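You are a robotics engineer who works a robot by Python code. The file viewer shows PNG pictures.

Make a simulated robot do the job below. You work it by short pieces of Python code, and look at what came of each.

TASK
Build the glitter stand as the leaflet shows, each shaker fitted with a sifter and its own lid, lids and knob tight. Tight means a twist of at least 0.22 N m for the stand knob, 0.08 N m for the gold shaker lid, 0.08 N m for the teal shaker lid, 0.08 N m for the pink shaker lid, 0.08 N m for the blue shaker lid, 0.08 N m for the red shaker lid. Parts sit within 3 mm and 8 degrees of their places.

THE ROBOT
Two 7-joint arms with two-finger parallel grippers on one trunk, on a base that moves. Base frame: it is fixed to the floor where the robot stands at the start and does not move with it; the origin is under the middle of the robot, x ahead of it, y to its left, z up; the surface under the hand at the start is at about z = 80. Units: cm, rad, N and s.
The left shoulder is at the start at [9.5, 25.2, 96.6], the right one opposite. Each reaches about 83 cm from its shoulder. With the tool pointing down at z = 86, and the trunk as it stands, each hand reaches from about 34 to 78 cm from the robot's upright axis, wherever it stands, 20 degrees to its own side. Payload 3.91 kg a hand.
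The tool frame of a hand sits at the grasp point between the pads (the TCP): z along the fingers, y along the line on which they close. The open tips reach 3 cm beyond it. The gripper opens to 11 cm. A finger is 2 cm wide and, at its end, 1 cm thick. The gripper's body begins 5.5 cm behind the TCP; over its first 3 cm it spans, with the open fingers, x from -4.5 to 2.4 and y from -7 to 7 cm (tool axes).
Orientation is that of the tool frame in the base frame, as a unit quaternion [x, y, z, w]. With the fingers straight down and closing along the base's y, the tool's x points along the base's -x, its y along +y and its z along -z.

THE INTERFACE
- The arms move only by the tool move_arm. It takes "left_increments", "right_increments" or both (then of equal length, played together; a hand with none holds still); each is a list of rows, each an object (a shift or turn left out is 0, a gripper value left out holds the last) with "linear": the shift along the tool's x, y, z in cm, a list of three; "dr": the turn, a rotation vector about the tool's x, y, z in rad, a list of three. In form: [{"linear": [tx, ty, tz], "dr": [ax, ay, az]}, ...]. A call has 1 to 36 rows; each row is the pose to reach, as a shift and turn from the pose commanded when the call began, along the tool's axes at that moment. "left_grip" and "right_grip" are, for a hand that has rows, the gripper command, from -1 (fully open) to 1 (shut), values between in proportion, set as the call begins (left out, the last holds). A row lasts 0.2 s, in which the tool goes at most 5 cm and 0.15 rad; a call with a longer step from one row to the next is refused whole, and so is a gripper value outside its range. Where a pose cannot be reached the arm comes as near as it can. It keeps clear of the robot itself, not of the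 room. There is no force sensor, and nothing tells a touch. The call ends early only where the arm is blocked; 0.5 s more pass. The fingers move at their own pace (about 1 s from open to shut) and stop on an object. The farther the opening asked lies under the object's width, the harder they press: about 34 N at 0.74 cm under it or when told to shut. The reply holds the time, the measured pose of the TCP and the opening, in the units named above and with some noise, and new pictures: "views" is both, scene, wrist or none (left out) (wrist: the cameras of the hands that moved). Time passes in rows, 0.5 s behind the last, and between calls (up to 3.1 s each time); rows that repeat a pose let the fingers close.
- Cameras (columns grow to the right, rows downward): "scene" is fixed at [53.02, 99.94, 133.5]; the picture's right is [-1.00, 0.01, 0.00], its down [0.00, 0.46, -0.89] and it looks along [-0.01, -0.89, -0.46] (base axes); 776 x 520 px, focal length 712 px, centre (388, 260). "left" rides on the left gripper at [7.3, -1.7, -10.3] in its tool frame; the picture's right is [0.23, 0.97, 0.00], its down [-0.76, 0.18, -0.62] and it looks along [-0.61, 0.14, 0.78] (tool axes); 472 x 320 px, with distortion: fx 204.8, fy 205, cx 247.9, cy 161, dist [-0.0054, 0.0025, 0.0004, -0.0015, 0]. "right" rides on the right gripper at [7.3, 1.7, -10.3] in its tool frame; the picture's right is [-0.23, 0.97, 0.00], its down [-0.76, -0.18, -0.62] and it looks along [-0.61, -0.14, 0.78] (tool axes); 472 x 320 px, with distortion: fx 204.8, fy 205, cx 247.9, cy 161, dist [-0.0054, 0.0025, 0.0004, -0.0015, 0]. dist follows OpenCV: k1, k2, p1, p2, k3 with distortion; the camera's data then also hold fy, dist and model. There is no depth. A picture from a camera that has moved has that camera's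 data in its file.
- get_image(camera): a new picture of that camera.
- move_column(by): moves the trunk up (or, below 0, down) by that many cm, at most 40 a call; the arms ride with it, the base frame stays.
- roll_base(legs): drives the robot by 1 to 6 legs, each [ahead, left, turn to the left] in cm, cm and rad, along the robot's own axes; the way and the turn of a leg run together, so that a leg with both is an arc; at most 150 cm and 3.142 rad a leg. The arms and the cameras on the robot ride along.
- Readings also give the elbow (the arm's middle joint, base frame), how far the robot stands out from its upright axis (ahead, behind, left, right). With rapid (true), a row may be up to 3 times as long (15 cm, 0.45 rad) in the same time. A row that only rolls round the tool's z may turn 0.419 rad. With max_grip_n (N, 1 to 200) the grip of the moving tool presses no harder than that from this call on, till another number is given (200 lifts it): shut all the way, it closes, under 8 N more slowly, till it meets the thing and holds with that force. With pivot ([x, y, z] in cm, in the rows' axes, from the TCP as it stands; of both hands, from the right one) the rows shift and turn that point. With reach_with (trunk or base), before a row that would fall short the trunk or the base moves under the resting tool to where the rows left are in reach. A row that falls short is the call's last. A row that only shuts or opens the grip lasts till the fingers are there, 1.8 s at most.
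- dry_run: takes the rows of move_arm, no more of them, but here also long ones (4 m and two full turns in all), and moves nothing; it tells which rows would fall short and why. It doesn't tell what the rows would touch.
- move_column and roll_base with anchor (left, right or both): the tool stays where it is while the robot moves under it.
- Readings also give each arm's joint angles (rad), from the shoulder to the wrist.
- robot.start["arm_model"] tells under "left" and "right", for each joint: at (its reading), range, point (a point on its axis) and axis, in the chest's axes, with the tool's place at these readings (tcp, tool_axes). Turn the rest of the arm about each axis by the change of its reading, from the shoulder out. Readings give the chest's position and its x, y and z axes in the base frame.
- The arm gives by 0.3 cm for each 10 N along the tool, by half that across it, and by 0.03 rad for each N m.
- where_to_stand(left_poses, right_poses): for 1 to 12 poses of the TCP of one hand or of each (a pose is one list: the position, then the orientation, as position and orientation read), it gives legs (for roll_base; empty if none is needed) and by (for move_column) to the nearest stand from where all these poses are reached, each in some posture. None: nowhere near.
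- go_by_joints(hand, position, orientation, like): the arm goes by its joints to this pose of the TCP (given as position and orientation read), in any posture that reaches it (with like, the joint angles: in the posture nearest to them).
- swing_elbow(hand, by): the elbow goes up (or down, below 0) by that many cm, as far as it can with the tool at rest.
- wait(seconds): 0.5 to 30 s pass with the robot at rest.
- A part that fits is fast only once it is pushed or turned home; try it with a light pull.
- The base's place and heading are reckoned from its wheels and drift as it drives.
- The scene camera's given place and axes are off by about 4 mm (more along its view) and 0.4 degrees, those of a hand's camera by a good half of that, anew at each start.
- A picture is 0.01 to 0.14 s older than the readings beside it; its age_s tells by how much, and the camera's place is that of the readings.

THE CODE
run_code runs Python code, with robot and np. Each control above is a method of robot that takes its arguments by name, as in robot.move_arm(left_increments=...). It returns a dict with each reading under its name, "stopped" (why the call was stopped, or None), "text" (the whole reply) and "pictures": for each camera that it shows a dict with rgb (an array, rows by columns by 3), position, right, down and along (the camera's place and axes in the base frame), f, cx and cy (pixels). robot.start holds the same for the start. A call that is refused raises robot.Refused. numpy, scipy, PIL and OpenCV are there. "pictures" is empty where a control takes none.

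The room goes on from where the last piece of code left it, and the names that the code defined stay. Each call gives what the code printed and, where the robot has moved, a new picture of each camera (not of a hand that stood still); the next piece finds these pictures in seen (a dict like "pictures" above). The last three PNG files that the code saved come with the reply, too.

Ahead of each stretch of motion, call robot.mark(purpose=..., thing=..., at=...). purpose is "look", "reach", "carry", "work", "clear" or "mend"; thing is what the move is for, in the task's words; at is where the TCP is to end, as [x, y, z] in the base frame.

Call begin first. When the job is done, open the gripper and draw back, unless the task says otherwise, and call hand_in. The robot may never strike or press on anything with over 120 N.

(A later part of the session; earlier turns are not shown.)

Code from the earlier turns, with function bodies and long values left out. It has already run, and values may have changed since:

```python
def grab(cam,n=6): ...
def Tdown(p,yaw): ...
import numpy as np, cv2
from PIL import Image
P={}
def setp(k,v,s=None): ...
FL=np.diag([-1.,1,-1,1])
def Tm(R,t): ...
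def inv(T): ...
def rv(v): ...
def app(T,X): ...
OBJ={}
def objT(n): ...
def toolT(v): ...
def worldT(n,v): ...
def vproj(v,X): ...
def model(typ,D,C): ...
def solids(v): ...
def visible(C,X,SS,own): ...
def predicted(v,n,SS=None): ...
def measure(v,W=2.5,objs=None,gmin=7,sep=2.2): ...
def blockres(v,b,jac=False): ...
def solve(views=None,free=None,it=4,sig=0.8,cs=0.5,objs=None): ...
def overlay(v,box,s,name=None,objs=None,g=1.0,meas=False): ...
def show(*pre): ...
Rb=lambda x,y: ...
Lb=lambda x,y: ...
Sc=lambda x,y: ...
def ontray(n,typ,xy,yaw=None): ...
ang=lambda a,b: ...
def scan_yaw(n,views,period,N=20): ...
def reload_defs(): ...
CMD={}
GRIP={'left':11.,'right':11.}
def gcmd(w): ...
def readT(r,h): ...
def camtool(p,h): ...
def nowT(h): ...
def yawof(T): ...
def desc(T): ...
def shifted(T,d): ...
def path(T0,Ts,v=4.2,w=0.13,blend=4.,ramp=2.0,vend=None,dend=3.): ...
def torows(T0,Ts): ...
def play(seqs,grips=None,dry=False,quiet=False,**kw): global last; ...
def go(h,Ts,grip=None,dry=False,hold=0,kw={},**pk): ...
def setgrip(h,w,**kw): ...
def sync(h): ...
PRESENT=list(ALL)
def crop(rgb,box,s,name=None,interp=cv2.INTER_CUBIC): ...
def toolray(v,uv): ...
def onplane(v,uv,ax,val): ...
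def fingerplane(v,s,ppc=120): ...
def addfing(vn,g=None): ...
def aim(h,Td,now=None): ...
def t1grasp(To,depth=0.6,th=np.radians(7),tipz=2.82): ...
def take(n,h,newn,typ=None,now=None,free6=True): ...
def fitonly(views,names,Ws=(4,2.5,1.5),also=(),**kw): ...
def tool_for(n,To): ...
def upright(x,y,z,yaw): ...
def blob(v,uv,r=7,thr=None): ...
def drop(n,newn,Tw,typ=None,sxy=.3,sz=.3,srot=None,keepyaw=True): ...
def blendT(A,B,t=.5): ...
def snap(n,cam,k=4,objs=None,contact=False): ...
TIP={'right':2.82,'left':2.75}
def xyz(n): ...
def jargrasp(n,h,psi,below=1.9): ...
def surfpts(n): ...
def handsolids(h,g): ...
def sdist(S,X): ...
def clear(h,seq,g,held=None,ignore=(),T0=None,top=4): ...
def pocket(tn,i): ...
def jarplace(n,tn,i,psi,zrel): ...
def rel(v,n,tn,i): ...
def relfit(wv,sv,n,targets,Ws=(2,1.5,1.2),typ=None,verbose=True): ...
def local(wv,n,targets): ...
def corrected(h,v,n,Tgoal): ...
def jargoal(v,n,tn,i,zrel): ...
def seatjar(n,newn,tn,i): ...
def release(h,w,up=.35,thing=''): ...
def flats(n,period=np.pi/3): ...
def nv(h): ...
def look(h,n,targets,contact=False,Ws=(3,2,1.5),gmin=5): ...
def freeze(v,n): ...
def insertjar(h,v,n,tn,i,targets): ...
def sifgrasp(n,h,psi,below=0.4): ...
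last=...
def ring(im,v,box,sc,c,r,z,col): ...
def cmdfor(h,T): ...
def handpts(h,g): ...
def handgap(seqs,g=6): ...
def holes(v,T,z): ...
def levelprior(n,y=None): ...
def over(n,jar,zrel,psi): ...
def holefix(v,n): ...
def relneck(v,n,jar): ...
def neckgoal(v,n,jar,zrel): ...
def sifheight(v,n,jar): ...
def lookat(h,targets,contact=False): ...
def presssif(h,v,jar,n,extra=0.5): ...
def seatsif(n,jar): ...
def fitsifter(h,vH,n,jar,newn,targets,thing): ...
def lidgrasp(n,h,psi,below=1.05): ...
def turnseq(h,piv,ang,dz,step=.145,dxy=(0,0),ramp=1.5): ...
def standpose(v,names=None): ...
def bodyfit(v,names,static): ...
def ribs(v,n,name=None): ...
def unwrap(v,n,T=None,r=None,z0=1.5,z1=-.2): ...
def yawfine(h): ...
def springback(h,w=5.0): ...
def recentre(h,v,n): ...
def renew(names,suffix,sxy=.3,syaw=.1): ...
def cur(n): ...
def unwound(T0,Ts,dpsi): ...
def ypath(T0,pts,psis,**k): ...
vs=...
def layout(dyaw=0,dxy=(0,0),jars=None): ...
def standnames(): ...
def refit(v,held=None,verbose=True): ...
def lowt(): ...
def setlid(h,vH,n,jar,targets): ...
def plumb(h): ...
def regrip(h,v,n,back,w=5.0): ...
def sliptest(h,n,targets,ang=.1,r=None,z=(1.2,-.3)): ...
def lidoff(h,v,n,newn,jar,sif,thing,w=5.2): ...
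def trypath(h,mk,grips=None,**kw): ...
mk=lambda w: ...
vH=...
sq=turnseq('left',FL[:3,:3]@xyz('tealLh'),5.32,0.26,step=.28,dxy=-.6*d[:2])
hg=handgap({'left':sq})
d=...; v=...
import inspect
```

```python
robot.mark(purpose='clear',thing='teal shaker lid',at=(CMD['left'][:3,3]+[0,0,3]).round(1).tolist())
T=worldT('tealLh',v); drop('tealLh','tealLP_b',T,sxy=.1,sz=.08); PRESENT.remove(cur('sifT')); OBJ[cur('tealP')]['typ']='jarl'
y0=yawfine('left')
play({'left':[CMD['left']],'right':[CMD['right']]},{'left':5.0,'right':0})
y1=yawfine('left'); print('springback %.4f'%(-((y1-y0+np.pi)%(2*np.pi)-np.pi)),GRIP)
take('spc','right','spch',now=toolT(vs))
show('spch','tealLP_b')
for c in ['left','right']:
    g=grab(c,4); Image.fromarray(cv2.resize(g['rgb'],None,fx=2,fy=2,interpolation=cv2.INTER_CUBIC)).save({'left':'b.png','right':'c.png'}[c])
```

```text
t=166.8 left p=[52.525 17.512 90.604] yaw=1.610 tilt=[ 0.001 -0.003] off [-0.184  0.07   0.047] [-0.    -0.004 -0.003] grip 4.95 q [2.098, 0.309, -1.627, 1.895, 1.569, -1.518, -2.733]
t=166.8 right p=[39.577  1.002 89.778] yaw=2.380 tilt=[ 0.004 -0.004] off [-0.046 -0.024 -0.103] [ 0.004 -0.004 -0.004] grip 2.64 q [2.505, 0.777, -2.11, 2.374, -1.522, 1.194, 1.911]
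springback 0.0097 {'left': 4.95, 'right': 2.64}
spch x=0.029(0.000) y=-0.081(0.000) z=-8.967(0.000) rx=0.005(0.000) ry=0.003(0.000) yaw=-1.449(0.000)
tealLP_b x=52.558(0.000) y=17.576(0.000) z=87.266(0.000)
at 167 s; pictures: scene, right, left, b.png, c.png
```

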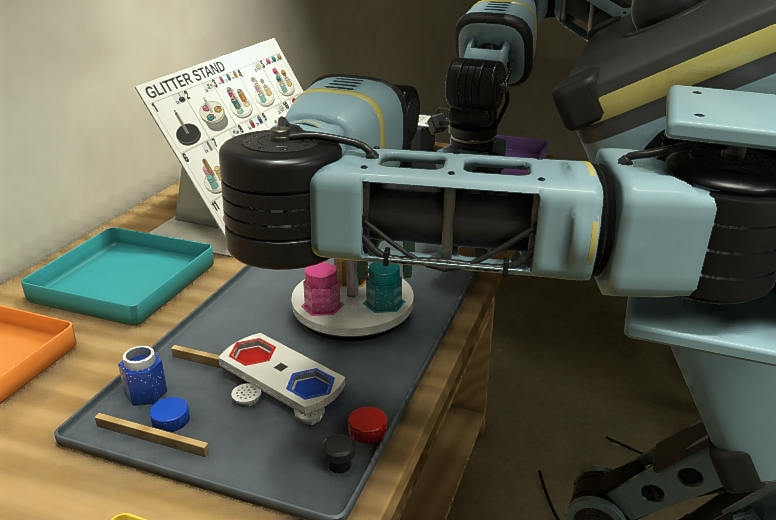

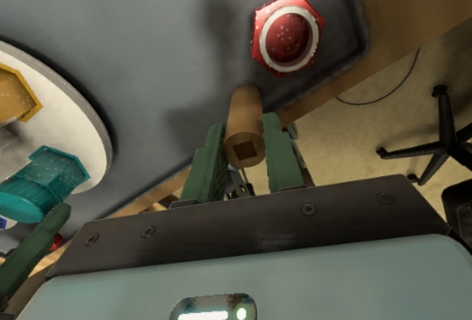

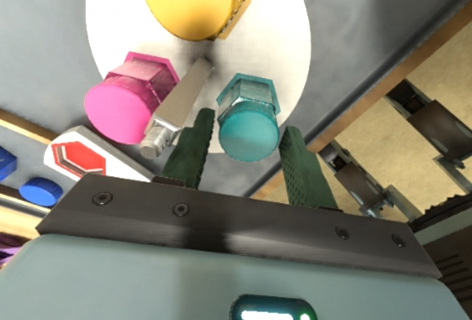

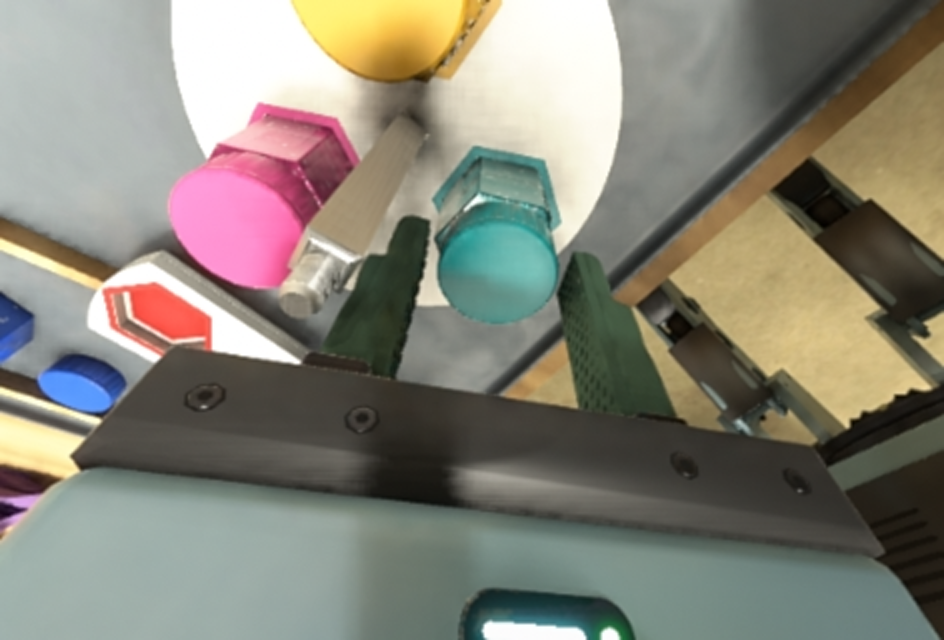

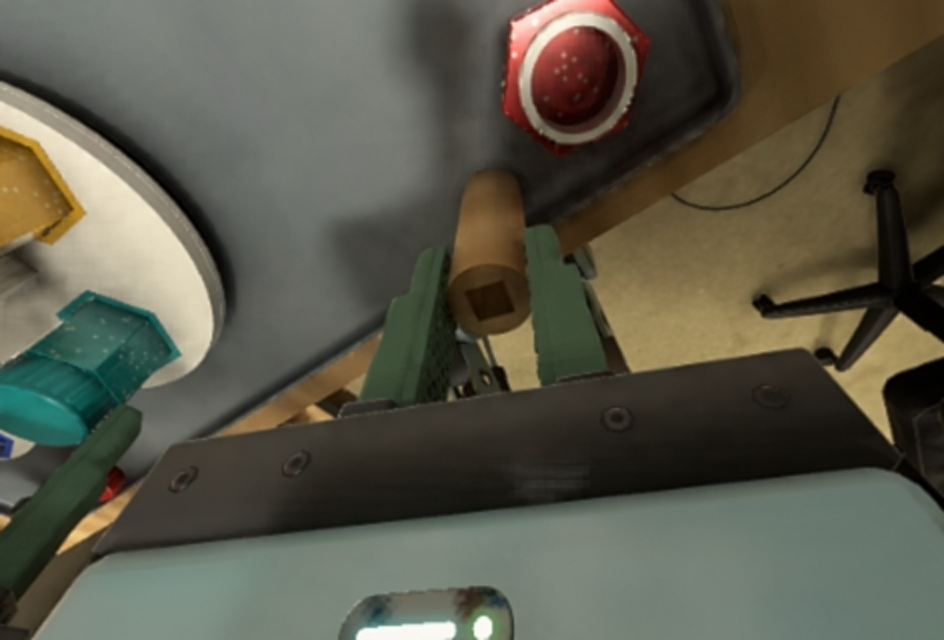

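```python
layout()
B=cur('base'); bx=xyz(B); print(bx,P[B+'.yaw'])
# left
Tt=objT('t2'); psiL=P['t2.yaw']-np.pi
gL=Tdown(xyz('t2')+[0,0,-1.08+TIP['left']],psiL)
hovL=shifted(gL,[0,0,2.6])
p0=CMD['left'][:3,3]; yl0=yawof(CMD['left'])-2*np.pi
seqL=ypath(CMD['left'],[p0+[-.35,.3,2.8],p0+[1.0,7,3.6],hovL[:3,3]+[-1.5,-1.5,2.5],hovL[:3,3]],[yl0,yl0,yl0+.25,psiL-.08,psiL],blend=[1.5,4,3],v=3.6,w=.13,vend=1.2,dend=2)
print(len(seqL),clear('left',seqL,5.0))
# right
psiR=P[B+'.yaw']-P['spch.yaw']; print(psiR)
hovR=cmdfor('right',tool_for('spch',upright(bx[0],bx[1],bx[2]+P['b.hs']+.55,P[B+'.yaw'])))
q0=CMD['right'][:3,3]
mid=hovR[:3,3]+np.array([-7.5,-6.2,1.0])
seqR=path(CMD['right'],[shifted(CMD['right'],[0,0,7]),Tdown(mid,psiR-.06),shifted(hovR,[0,0,.9]),hovR],blend=[5,4,1],v=3.4,w=.1,vend=1.0,dend=2.5)
print(len(seqR),clear('right',seqR,2.64,held='spch',top=5))
print('gap',handgap({'left':seqL,'right':seqR}))
play({'left':seqL,'right':seqR},dry=True)
```

```text
[56.904 15.365 80.817] 1.2151738236249514
12 [(0.37, 'tealLP_b', 'tip', 0), (0.39, 'base_b', 'fing', 0), (0.68, 'tealP_b', 'tip', 0), (1.42, 't2', 'tip', 11)]
2.663851256429386
14 [(0.55, 'base_b', 'held', 13), (2.67, 'red', 'tip', 0), (6.14, 'goldLP_b', 'held', 6), (6.32, 'pinkLP_b', 'held', 13), (6.46, 'tealLP_b', 'held', 13)]
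gap 5.8
at 167 s; pictures: scene
```

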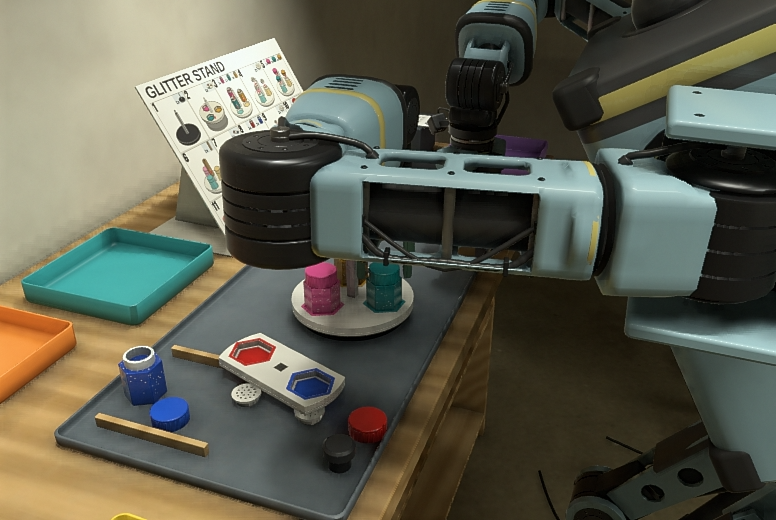

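```python
r=play({'left':seqL,'right':seqR},dry=True); print(r['text'] if isinstance(r,dict) else r)
print(np.array([s[:3,3] for s in seqR]).round(1)); print(np.array([s[:3,3] for s in seqL]).round(1))
```

```text
every row is in reach
[[ 39.6   1.   90.7]
 [ 39.6   1.   93.2]
 [ 40.2   1.5  96.3]
 [ 41.9   2.9  98.7]
 [ 44.    4.6 100.6]
 [ 46.1   6.3 102.4]
 [ 48.3   8.1 104.1]
 [ 50.7  10.1 105. ]
 [ 53.2  12.2 105.2]
 [ 55.1  13.7 105.2]
 [ 56.   14.5 105.2]
 [ 56.7  15.1 105.1]
 [ 56.9  15.3 104.5]
 [ 56.9  15.3 104.2]]
[[52.6 17.5 91.4]
 [52.5 18.6 93.4]
 [53.2 21.7 93.8]
 [54.4 24.1 93.7]
 [56.1 25.8 93.1]
 [58.2 27.1 92.3]
 [60.3 28.4 91.4]
 [62.5 29.6 90.4]
 [63.8 30.6 89.3]
 [64.3 31.1 88.4]
 [64.7 31.5 87.8]
 [64.8 31.6 87.6]]
at 167 s; pictures: scene
```

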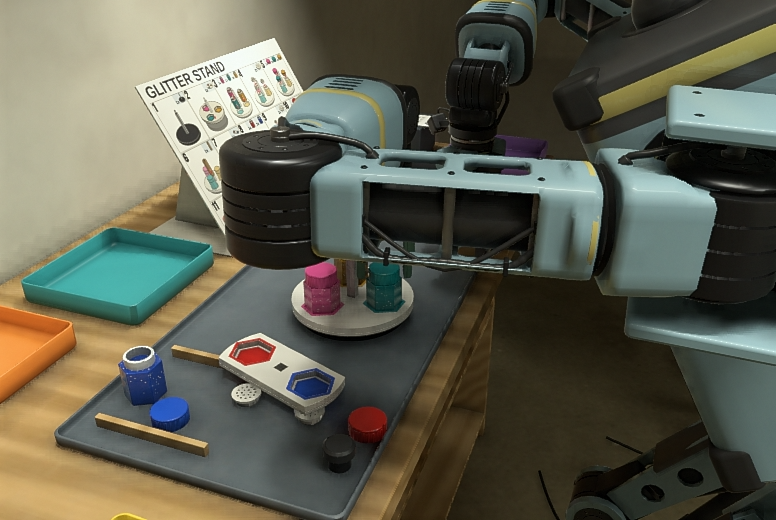

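```python
robot.mark(purpose='carry',thing='spacer',at=(hovR[:3,3]-[0,0,12.2]).round(1).tolist())
play({'left':seqL,'right':seqR})
vR=look('right','spch',lowt()); show('spch'); print(desc(worldT('spch',vR)), xyz(B))
overlay(vR,(130,0,360,200),5,'a.png')
vL=look('left',None,None); 
overlay(vL,(100,0,400,220),4,'b.png')
sv=snap(nv('scene'),'scene'); overlay(sv,(270,130,440,350),6,'c.png')
```

```text
t=170.1 left p=[64.732 31.648 87.669] yaw=2.474 tilt=[0.001 0.001] off [-0.109  0.021  0.057] [ 0.001  0.001 -0.001] grip 4.95 q [2.044, 0.756, -1.656, 1.894, 1.513, -1.477, -2.313]
t=170.1 right p=[ 56.934  15.211 104.248] yaw=2.665 tilt=[ 0.006 -0.002] off [ 0.007 -0.047  0.007] [ 0.    -0.003  0.001] grip 2.63 q [2.557, 0.171, -1.796, 1.574, -1.094, 1.442, 1.443]
spch x=0.060(0.037) y=-0.001(0.024) z=-9.066(0.069) rx=0.003(0.003) ry=0.005(0.005) yaw=-1.452(0.050)
p=[56.939 15.248 95.166] yaw=-1.929 tilt=[-0.001  0.005] [56.904 15.365 80.817]
at 170 s; pictures: scene, right, left, a.png, b.png, c.png
```

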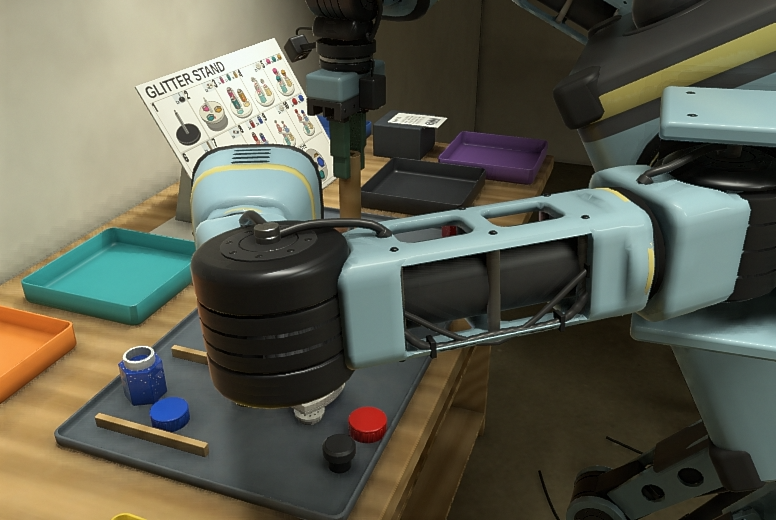

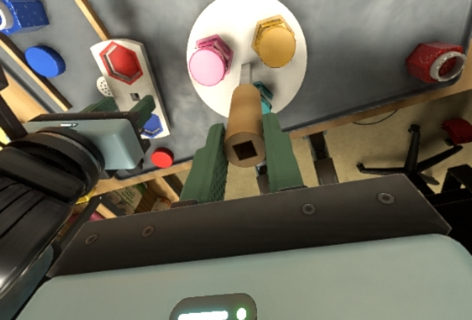

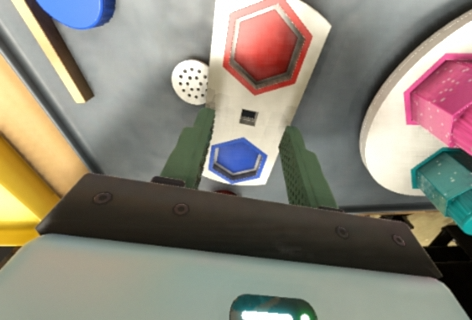

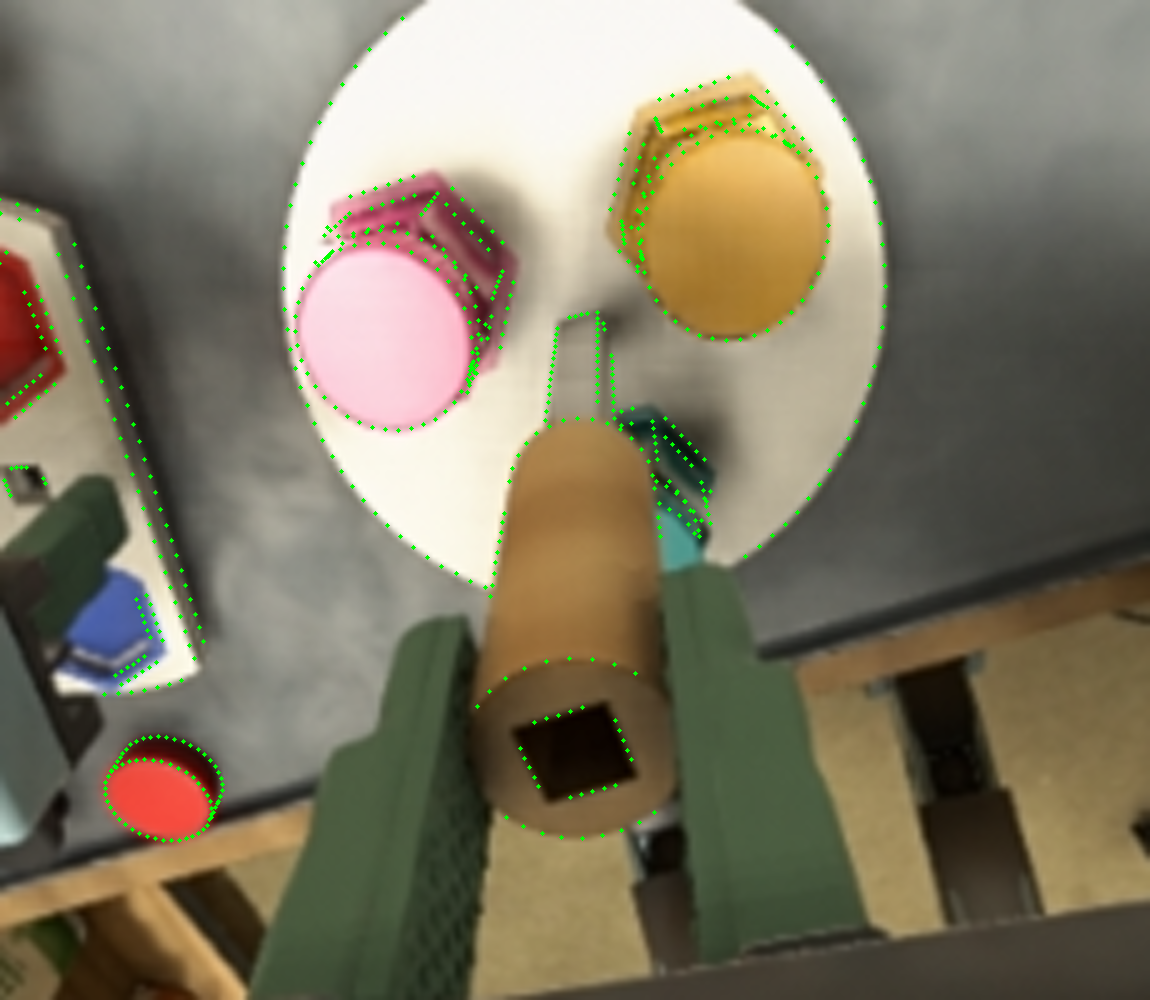

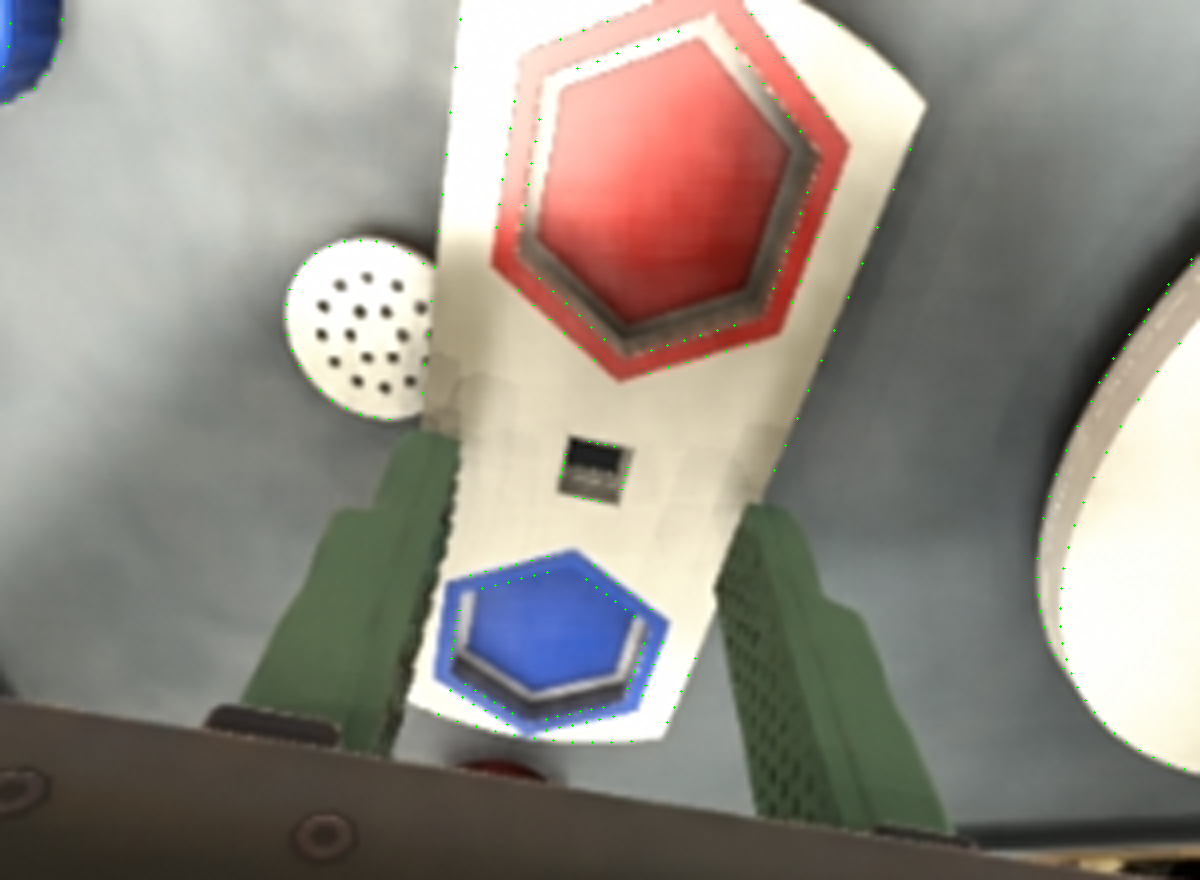

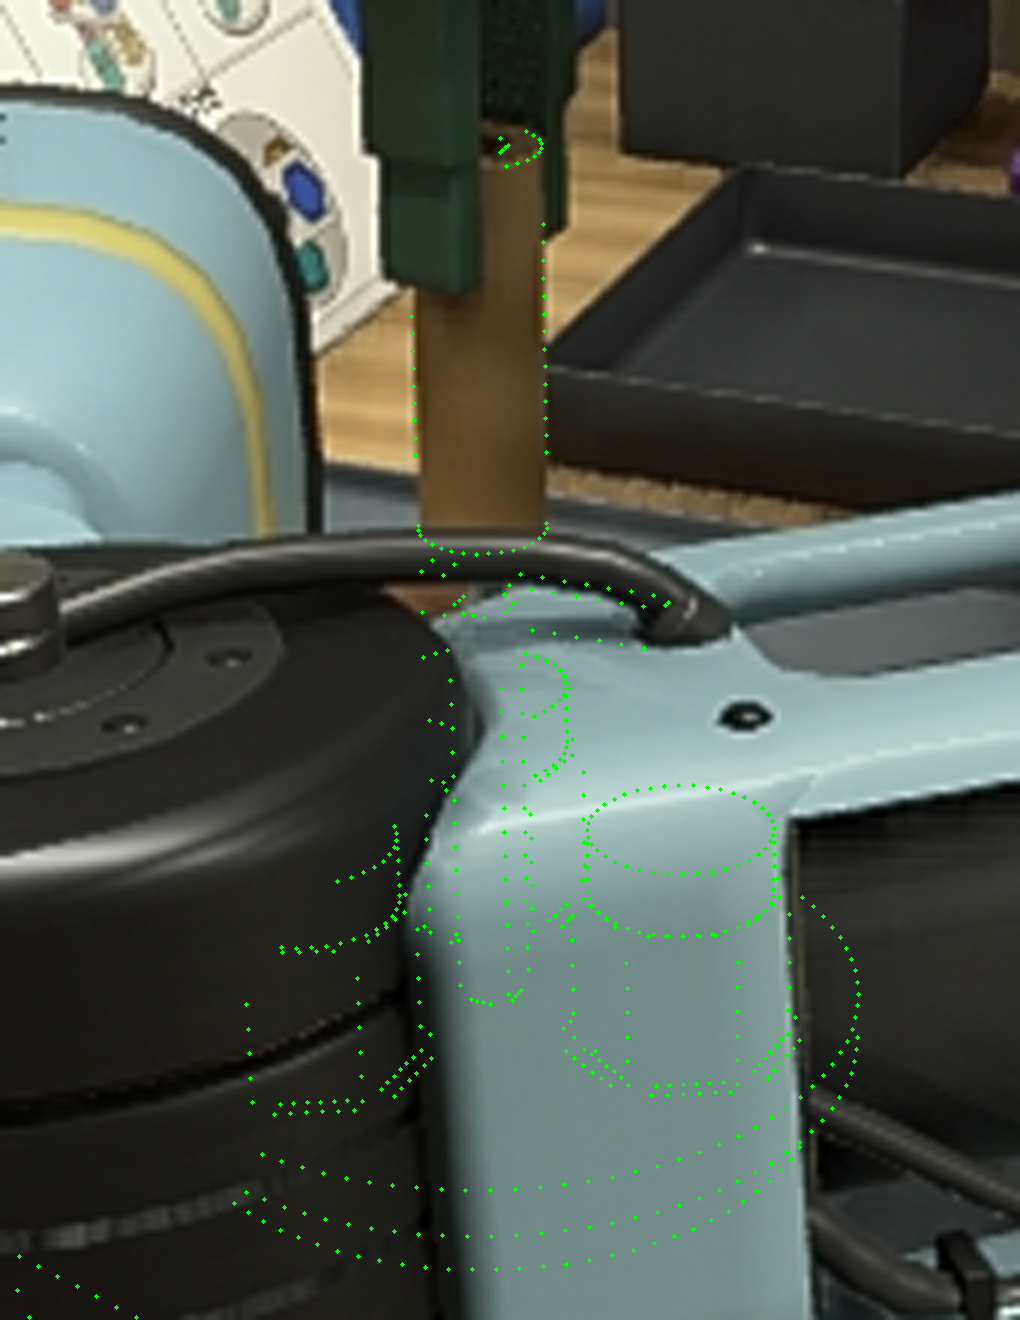

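```python
print(standnames())
refit(vR,'spch')
local(vR['n'],'spch',lowt()+[cur('goldLP'),cur('pinkLP')])
print(desc(worldT('spch',vR)), xyz(B), P[B+'.yaw'], xyz(cur('T1')))
overlay(vR,(170,0,330,180),7,'a.png',meas=True)
overlay(vL,(340,0,472,230),5,'b.png')
```

```text
['base_b', 'T1_b', 'tealP_b', 'goldP_b', 'pinkP_b', 'goldLP_b', 'pinkLP_b', 'tealLP_b']
{'R148': (834, 0.12)}
vR148 t0=0.023(0.020) r0=0.000(0.001) t1=0.038(0.022) r1=0.000(0.001) t2=0.000(0.017) r2=0.001(0.000)
base_b x=56.935(0.124) y=15.351(0.116) yaw=1.151(0.037)
T1_b x=56.900(0.018) y=15.386(0.017) z=83.534(0.026) yaw=2.699(0.004)
tealP_b x=52.557(0.058) y=17.435(0.043) z=82.823(0.030) yaw=2.628(0.034)
goldP_b x=57.292(0.036) y=10.621(0.034) z=82.846(0.030) yaw=2.639(0.020)
pinkP_b x=60.862(0.031) y=18.124(0.038) z=82.856(0.030) yaw=2.633(0.020)
goldLP_b x=57.247(0.031) y=10.589(0.029) z=87.407(0.030)
pinkLP_b x=60.835(0.027) y=18.149(0.026) z=87.412(0.029)
tealLP_b x=52.552(0.058) y=17.457(0.048) z=87.277(0.077)
spch x=0.061(0.038) y=0.000(0.024) z=-9.063(0.070) rx=0.003(0.003) ry=0.005(0.005) yaw=-1.452(0.049)
p=[56.903 15.273 95.162] yaw=-1.929 tilt=[-0.002  0.005] [56.935 15.351 80.817] 1.151493647136036 [56.9   15.386 83.534]
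at 170 s; pictures: a.png, b.png
```

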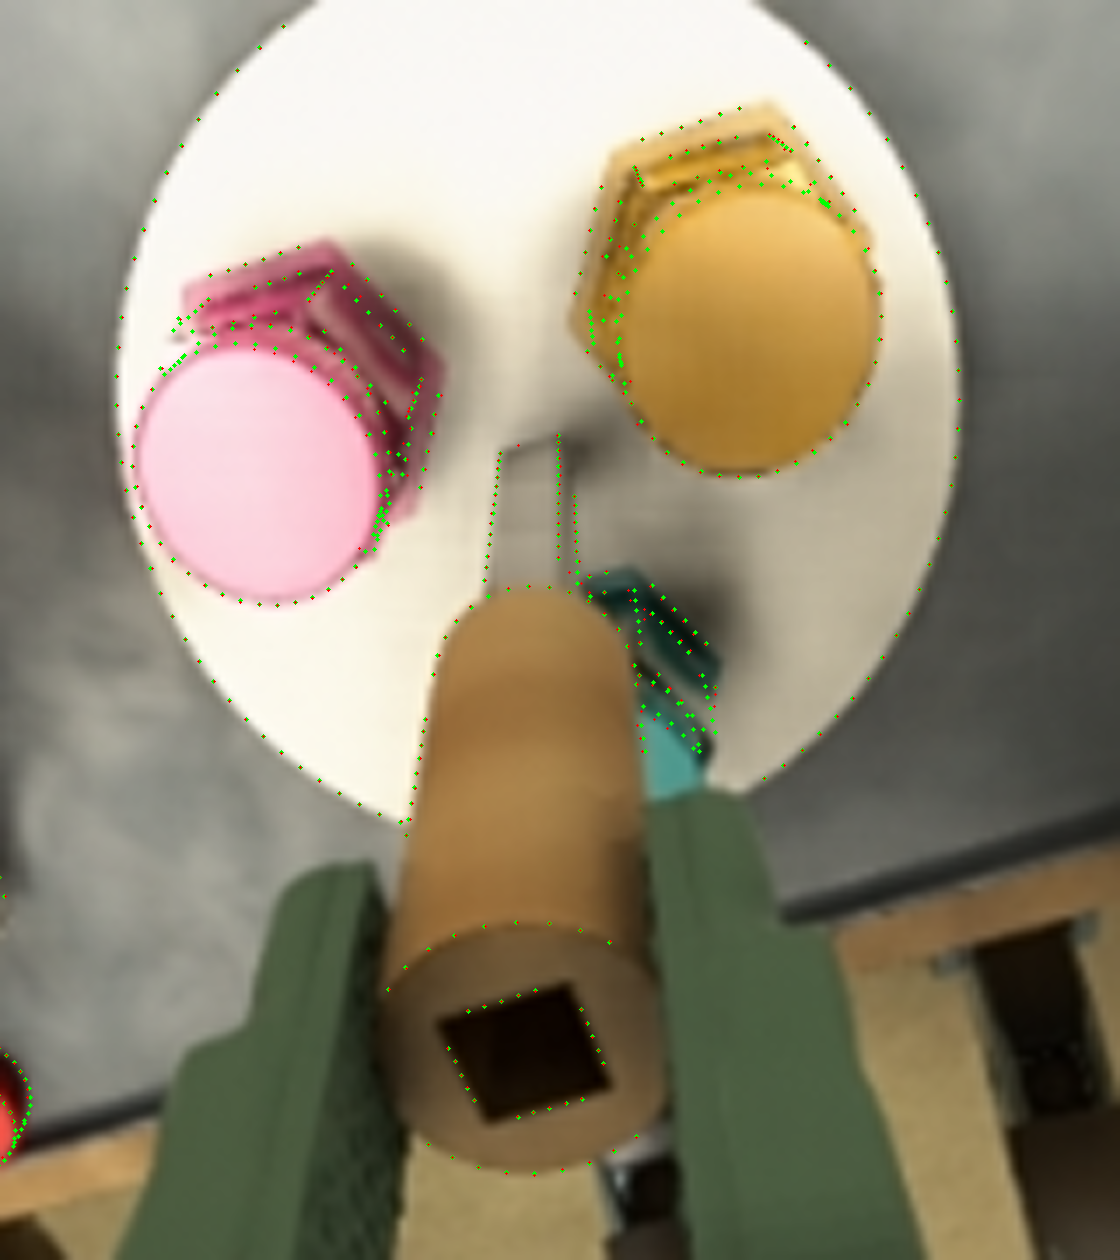

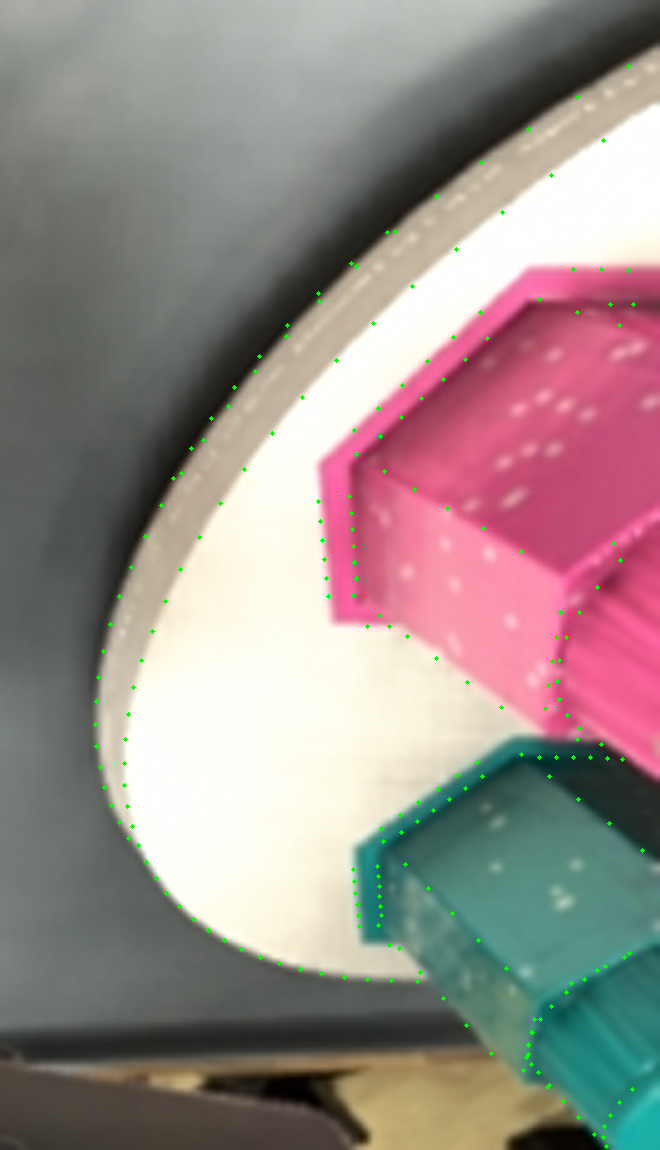

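```python
def rect(v,T,z,half=1.6,ppc=100):
    n=int(2*half*ppc); ii,jj=np.mgrid[0:n,0:n]; X=np.stack([(jj+.5)/ppc-half,half-(ii+.5)/ppc,np.full(ii.shape,z)],-1).reshape(-1,3)
    uv=vproj(v,app(T,X)).reshape(n,n,2).astype(np.float32); return cv2.remap(v['img'].mean(2),uv[...,0],uv[...,1],cv2.INTER_CUBIC)
def sqfit(g,s=.64,half=1.6,ppc=100,L=.4,sign=1):
    """edges of a square near the middle: offset and slope of each"""
    out=[]
    for k in range(4):
        a=np.rot90(g,k); rows=np.arange(int((half-L)*ppc),int((half+L)*ppc)); c0=int((half+s-.25)*ppc); c1=int((half+s+.25)*ppc)
        d=sign*np.diff(cv2.GaussianBlur(np.ascontiguousarray(a),(0,0),2),axis=1)[rows,c0:c1]; d=np.clip(d-.3*d.max(1,keepdims=True),0,None)
        x=((d*np.arange(c0,c1)).sum(1)/d.sum(1)+1)/ppc-half; y=half-(rows+.5)/ppc; m,b=np.polyfit(y,x,1); out.append((b,-m))
    return np.array(out)
vR['img']=grab('right',12)['f32']
g=rect(vR,worldT('spch',vR),P['p.h']); o=sqfit(g); print(o.round(3),'yaw',o[:,1].mean().round(3))
Image.fromarray(np.clip(g*2.2,0,255).astype(np.uint8)).resize((640,640)).save('a.png')
fitonly([vL['n']],['t2'],Ws=(2.5,1.5,1.2),gmin=5); show('t2','v'+vL['n']); print(desc(toolT(vL))); print(desc(inv(toolT(vL)@FL)@objT('t2')))
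overlay(vL,(150,0,350,200),5,'b.png',meas=True)
```

```text
[[ 0.638  0.012]
 [ 0.641 -0.011]
 [ 0.637 -0.001]
 [ 0.633 -0.005]] yaw -0.001
t2 r=7.827(0.007) w=3.438(0.004) rp=4.810(0.005) x=64.846(0.013) y=31.628(0.012) z=83.260(0.025) rx=-0.009(0.008) ry=-0.036(0.007) yaw=-0.664(0.002)
vL149 t0=-0.118(0.009) r0=0.001(0.001) t1=-0.007(0.011) r1=0.000(0.001) t2=0.038(0.008) r2=-0.000(0.001)
p=[64.682 31.719 87.611] yaw=2.475 tilt=[0.001 0.001]
p=[-0.19  -0.027 -4.351] yaw=0.002 tilt=[ 0.015 -0.035]
at 170 s; pictures: a.png, b.png
```

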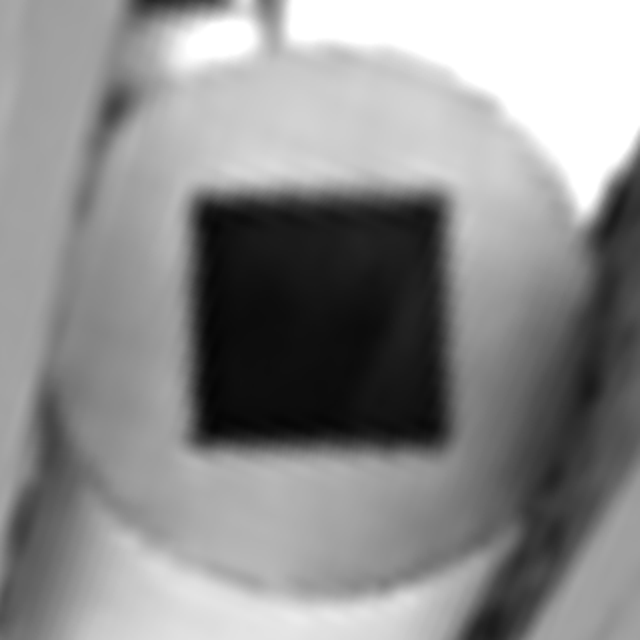

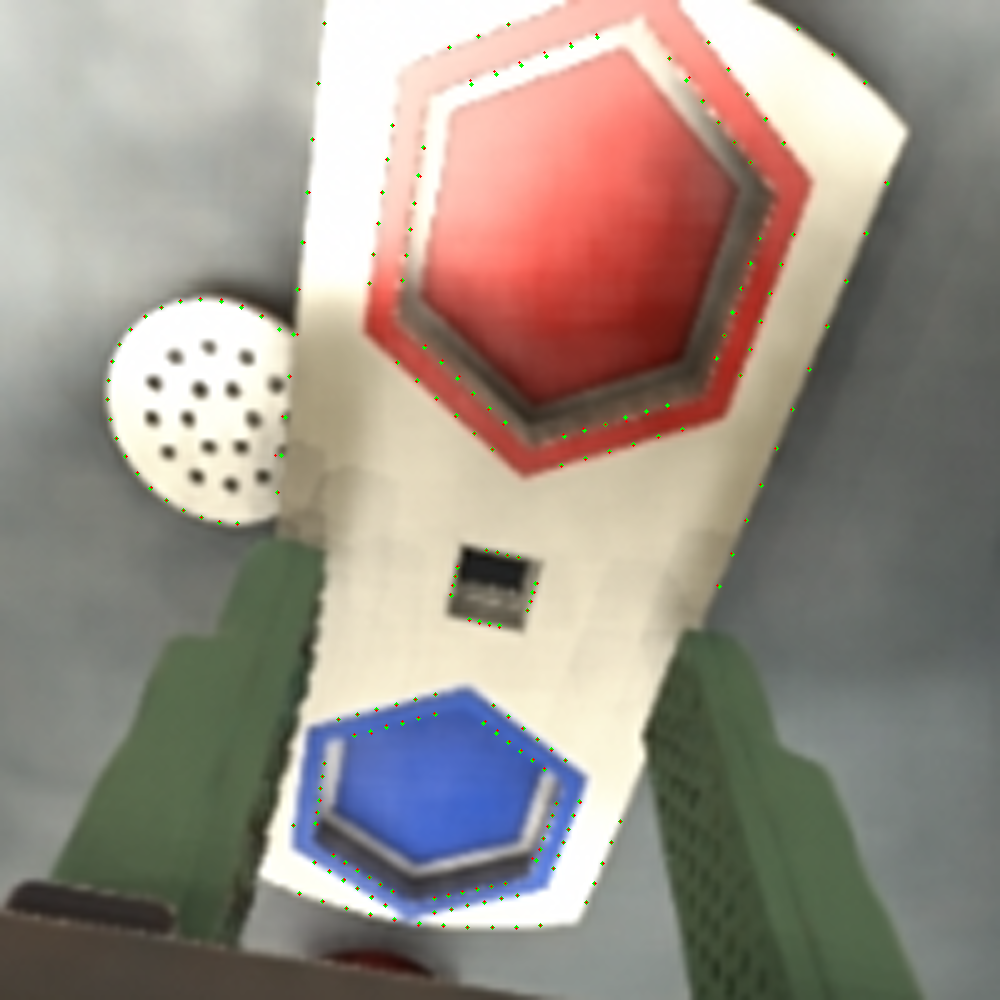

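```python
setp(B+'.yaw',1.2,.02); setp(B+'.x',56.905,.05); setp(B+'.y',15.375,.05)
cx=np.array([56.90,15.38])
A=corrected('right',vR,'spch',upright(cx[0],cx[1],91.6,1.2))
sR=[shifted(A,[0,0,z]) for z in(3.45,3.2,2.8,2.3,1.85,1.45,1.0,.5,0)]
gL=Tdown(xyz('t2')+[0,0,-1.08+TIP['left']],P['t2.yaw']+np.pi)
AL=gL@inv(toolT(vL))@CMD['left']; AL=Tm(gL[:3,:3],AL[:3,3])
sL=[shifted(AL,[0,0,z]) for z in(2.6,2.6,2.55,2.4,1.9,1.2,.6,.2,0)]
print(desc(A),desc(AL),clear('left',sL[3:],8.6,T0=sL[3]))
robot.mark(purpose='carry',thing='spacer',at=(A[:3,3]-[0,0,8.07]).round(1).tolist())
play({'left':sL,'right':sR},{'left':8.6},max_grip_n=200)
vR=look('right','spch',lowt(),True); show('spch'); print(desc(worldT('spch',vR)))
overlay(vR,(130,0,360,200),5,'a.png')
vL=look('left',None,None); fitonly([vL['n']],['t2'],Ws=(2,1.5,1.2),gmin=5); print(desc(inv(toolT(vL)@FL)@objT('t2')))
overlay(vL,(100,0,400,220),4,'b.png')
```

```text
p=[ 56.97   15.377 100.678] yaw=2.651 tilt=[0.004 0.006] p=[65.005 31.537 85.001] yaw=2.477 tilt=[-0.  0.] [(0.32, 'sif4', 'tip', 5), (0.84, 't2', 'tip', 5), (3.98, 'T1_b', 'fing', 5), (3.99, 'bat2', 'tip', 5)]
t=172.1 left p=[64.828 31.616 84.917] yaw=2.472 tilt=[0.001 0.002] off [-0.177  0.079 -0.084] [ 0.001  0.002 -0.006] grip 8.57 q [2.004, 0.744, -1.693, 1.869, 1.471, -1.424, -2.318]
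t=172.1 right p=[ 56.897  15.203 100.74 ] yaw=2.655 tilt=[0.005 0.008] off [-0.073 -0.174  0.062] [0.    0.003 0.004] grip 2.63 q [2.501, 0.164, -1.834, 1.599, -1.14, 1.386, 1.471]
spch x=0.058(0.037) y=0.003(0.024) z=-9.063(0.071) rx=0.003(0.003) ry=0.005(0.005) yaw=-1.456(0.050)
p=[56.883 15.351 91.637] yaw=-1.942 tilt=[-0.    -0.005]
p=[-0.018  0.    -1.693] yaw=0.003 tilt=[ 0.02 -0.04]
at 172 s; pictures: scene, right, left, a.png, b.png
```

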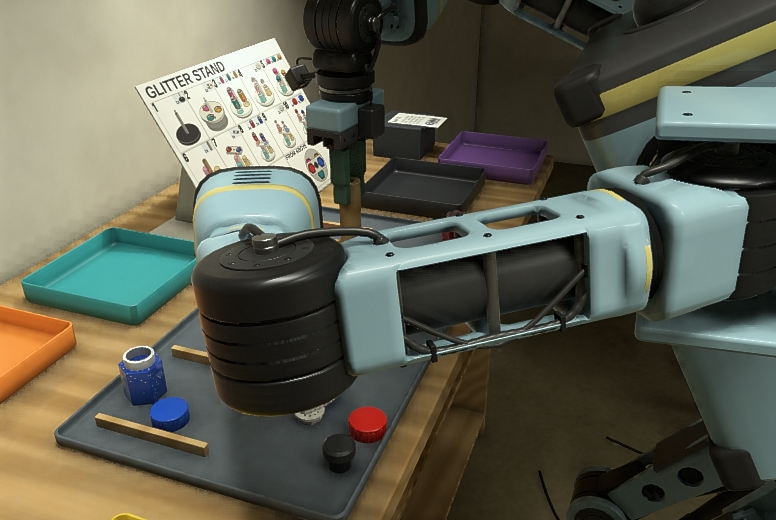

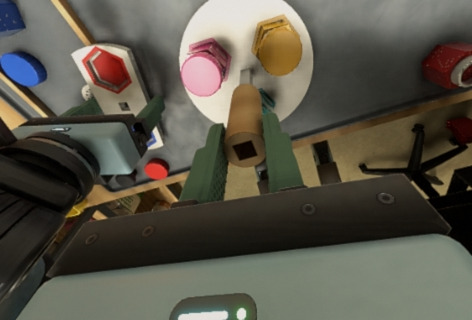

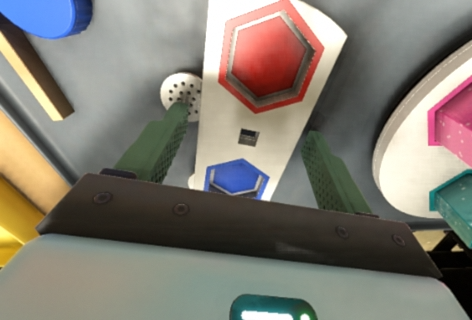

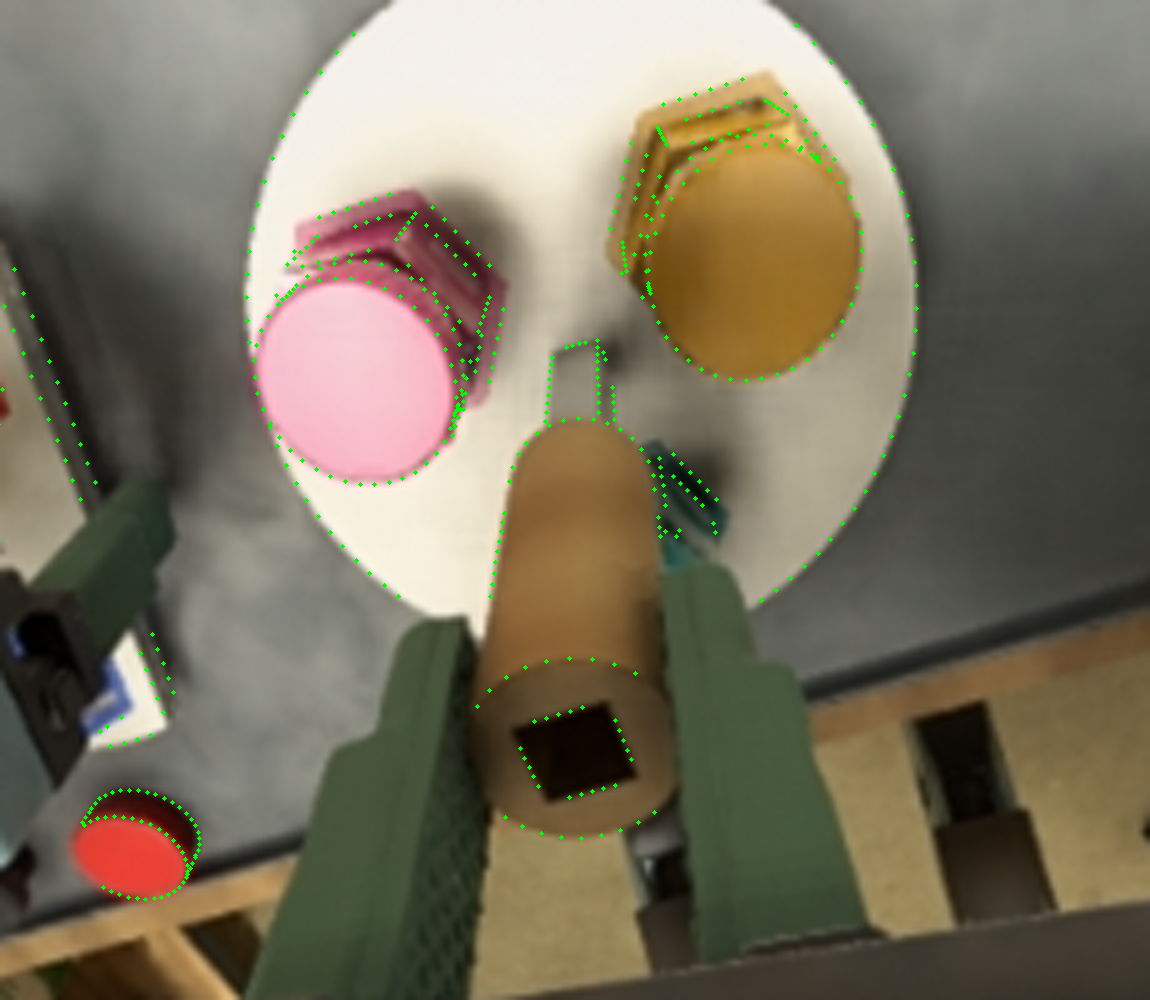

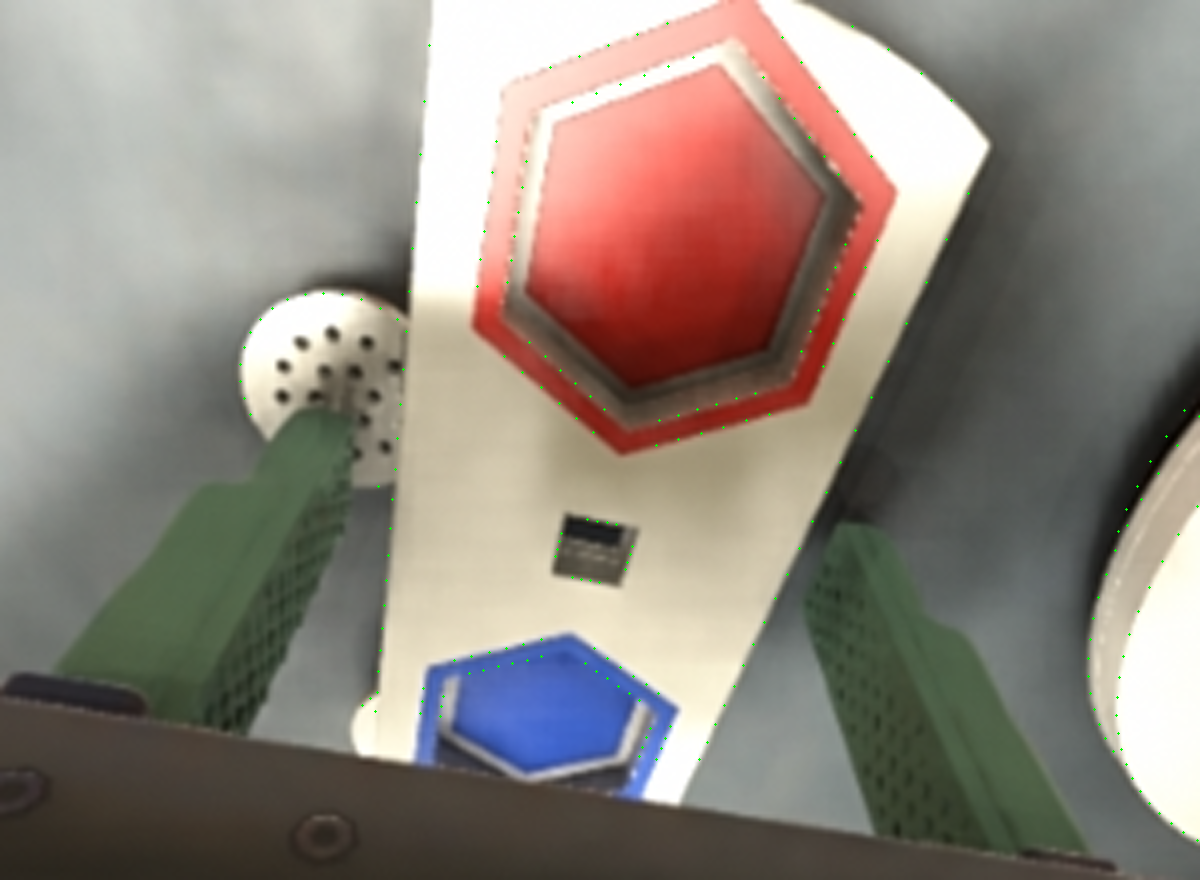

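```python
Tn=worldT('spch',vR); zt=Tn[:3,2]; tv=np.cross(zt,[0,0,1])*.7
Tg=Tm(rv(tv)@Tn[:3,:3],[56.895,15.365,xyz(cur('T1'))[2]-.04])
A2=corrected('right',vR,'spch',Tg); print(desc(A2))
sR=path(CMD['right'],[A2],v=1.5,vend=.4,dend=1.2); print(np.array([s[2,3] for s in sR]).round(2))
play({'left':[CMD['left']]*len(sR),'right':sR},{'left':0})
take('t2','left','t2h',now=toolT(vL))
vR=look('right','spch',lowt(),True); show('spch'); print(desc(worldT('spch',vR)))
overlay(vR,(130,0,360,200),5,'a.png')
vL=look('left','t2h',[],True); show('t2h')
overlay(vL,(100,0,400,220),4,'b.png')
```

```text
p=[56.95  15.392 92.535] yaw=2.651 tilt=[0.004 0.002]
[100.32  99.27  97.85  96.44  95.03  93.78  93.29  92.91  92.63  92.53]
t=174.2 left p=[64.859 31.629 84.928] yaw=2.472 tilt=[-0.     0.001] off [-0.146  0.093 -0.073] [-0.     0.001 -0.006] grip 6.79 q [2.011, 0.747, -1.689, 1.874, 1.473, -1.429, -2.318]
t=174.2 right p=[56.938 15.427 92.626] yaw=2.653 tilt=[0.004 0.008] off [-0.012  0.035  0.091] [-0.     0.006  0.002] grip 2.63 q [2.409, 0.141, -1.937, 1.637, -1.241, 1.246, 1.515]
spch x=0.090(0.047) y=-0.024(0.032) z=-9.088(0.106) rx=0.001(0.005) ry=0.004(0.006) yaw=-1.440(0.071)
p=[56.856 15.45  83.587] yaw=-1.928 tilt=[-0.002 -0.005]
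t2h x=-0.035(0.008) y=0.027(0.008) z=-1.701(0.019) rx=-0.017(0.010) ry=0.037(0.005) yaw=-3.138(0.002)
at 174 s; pictures: scene, right, left, a.png, b.png
```

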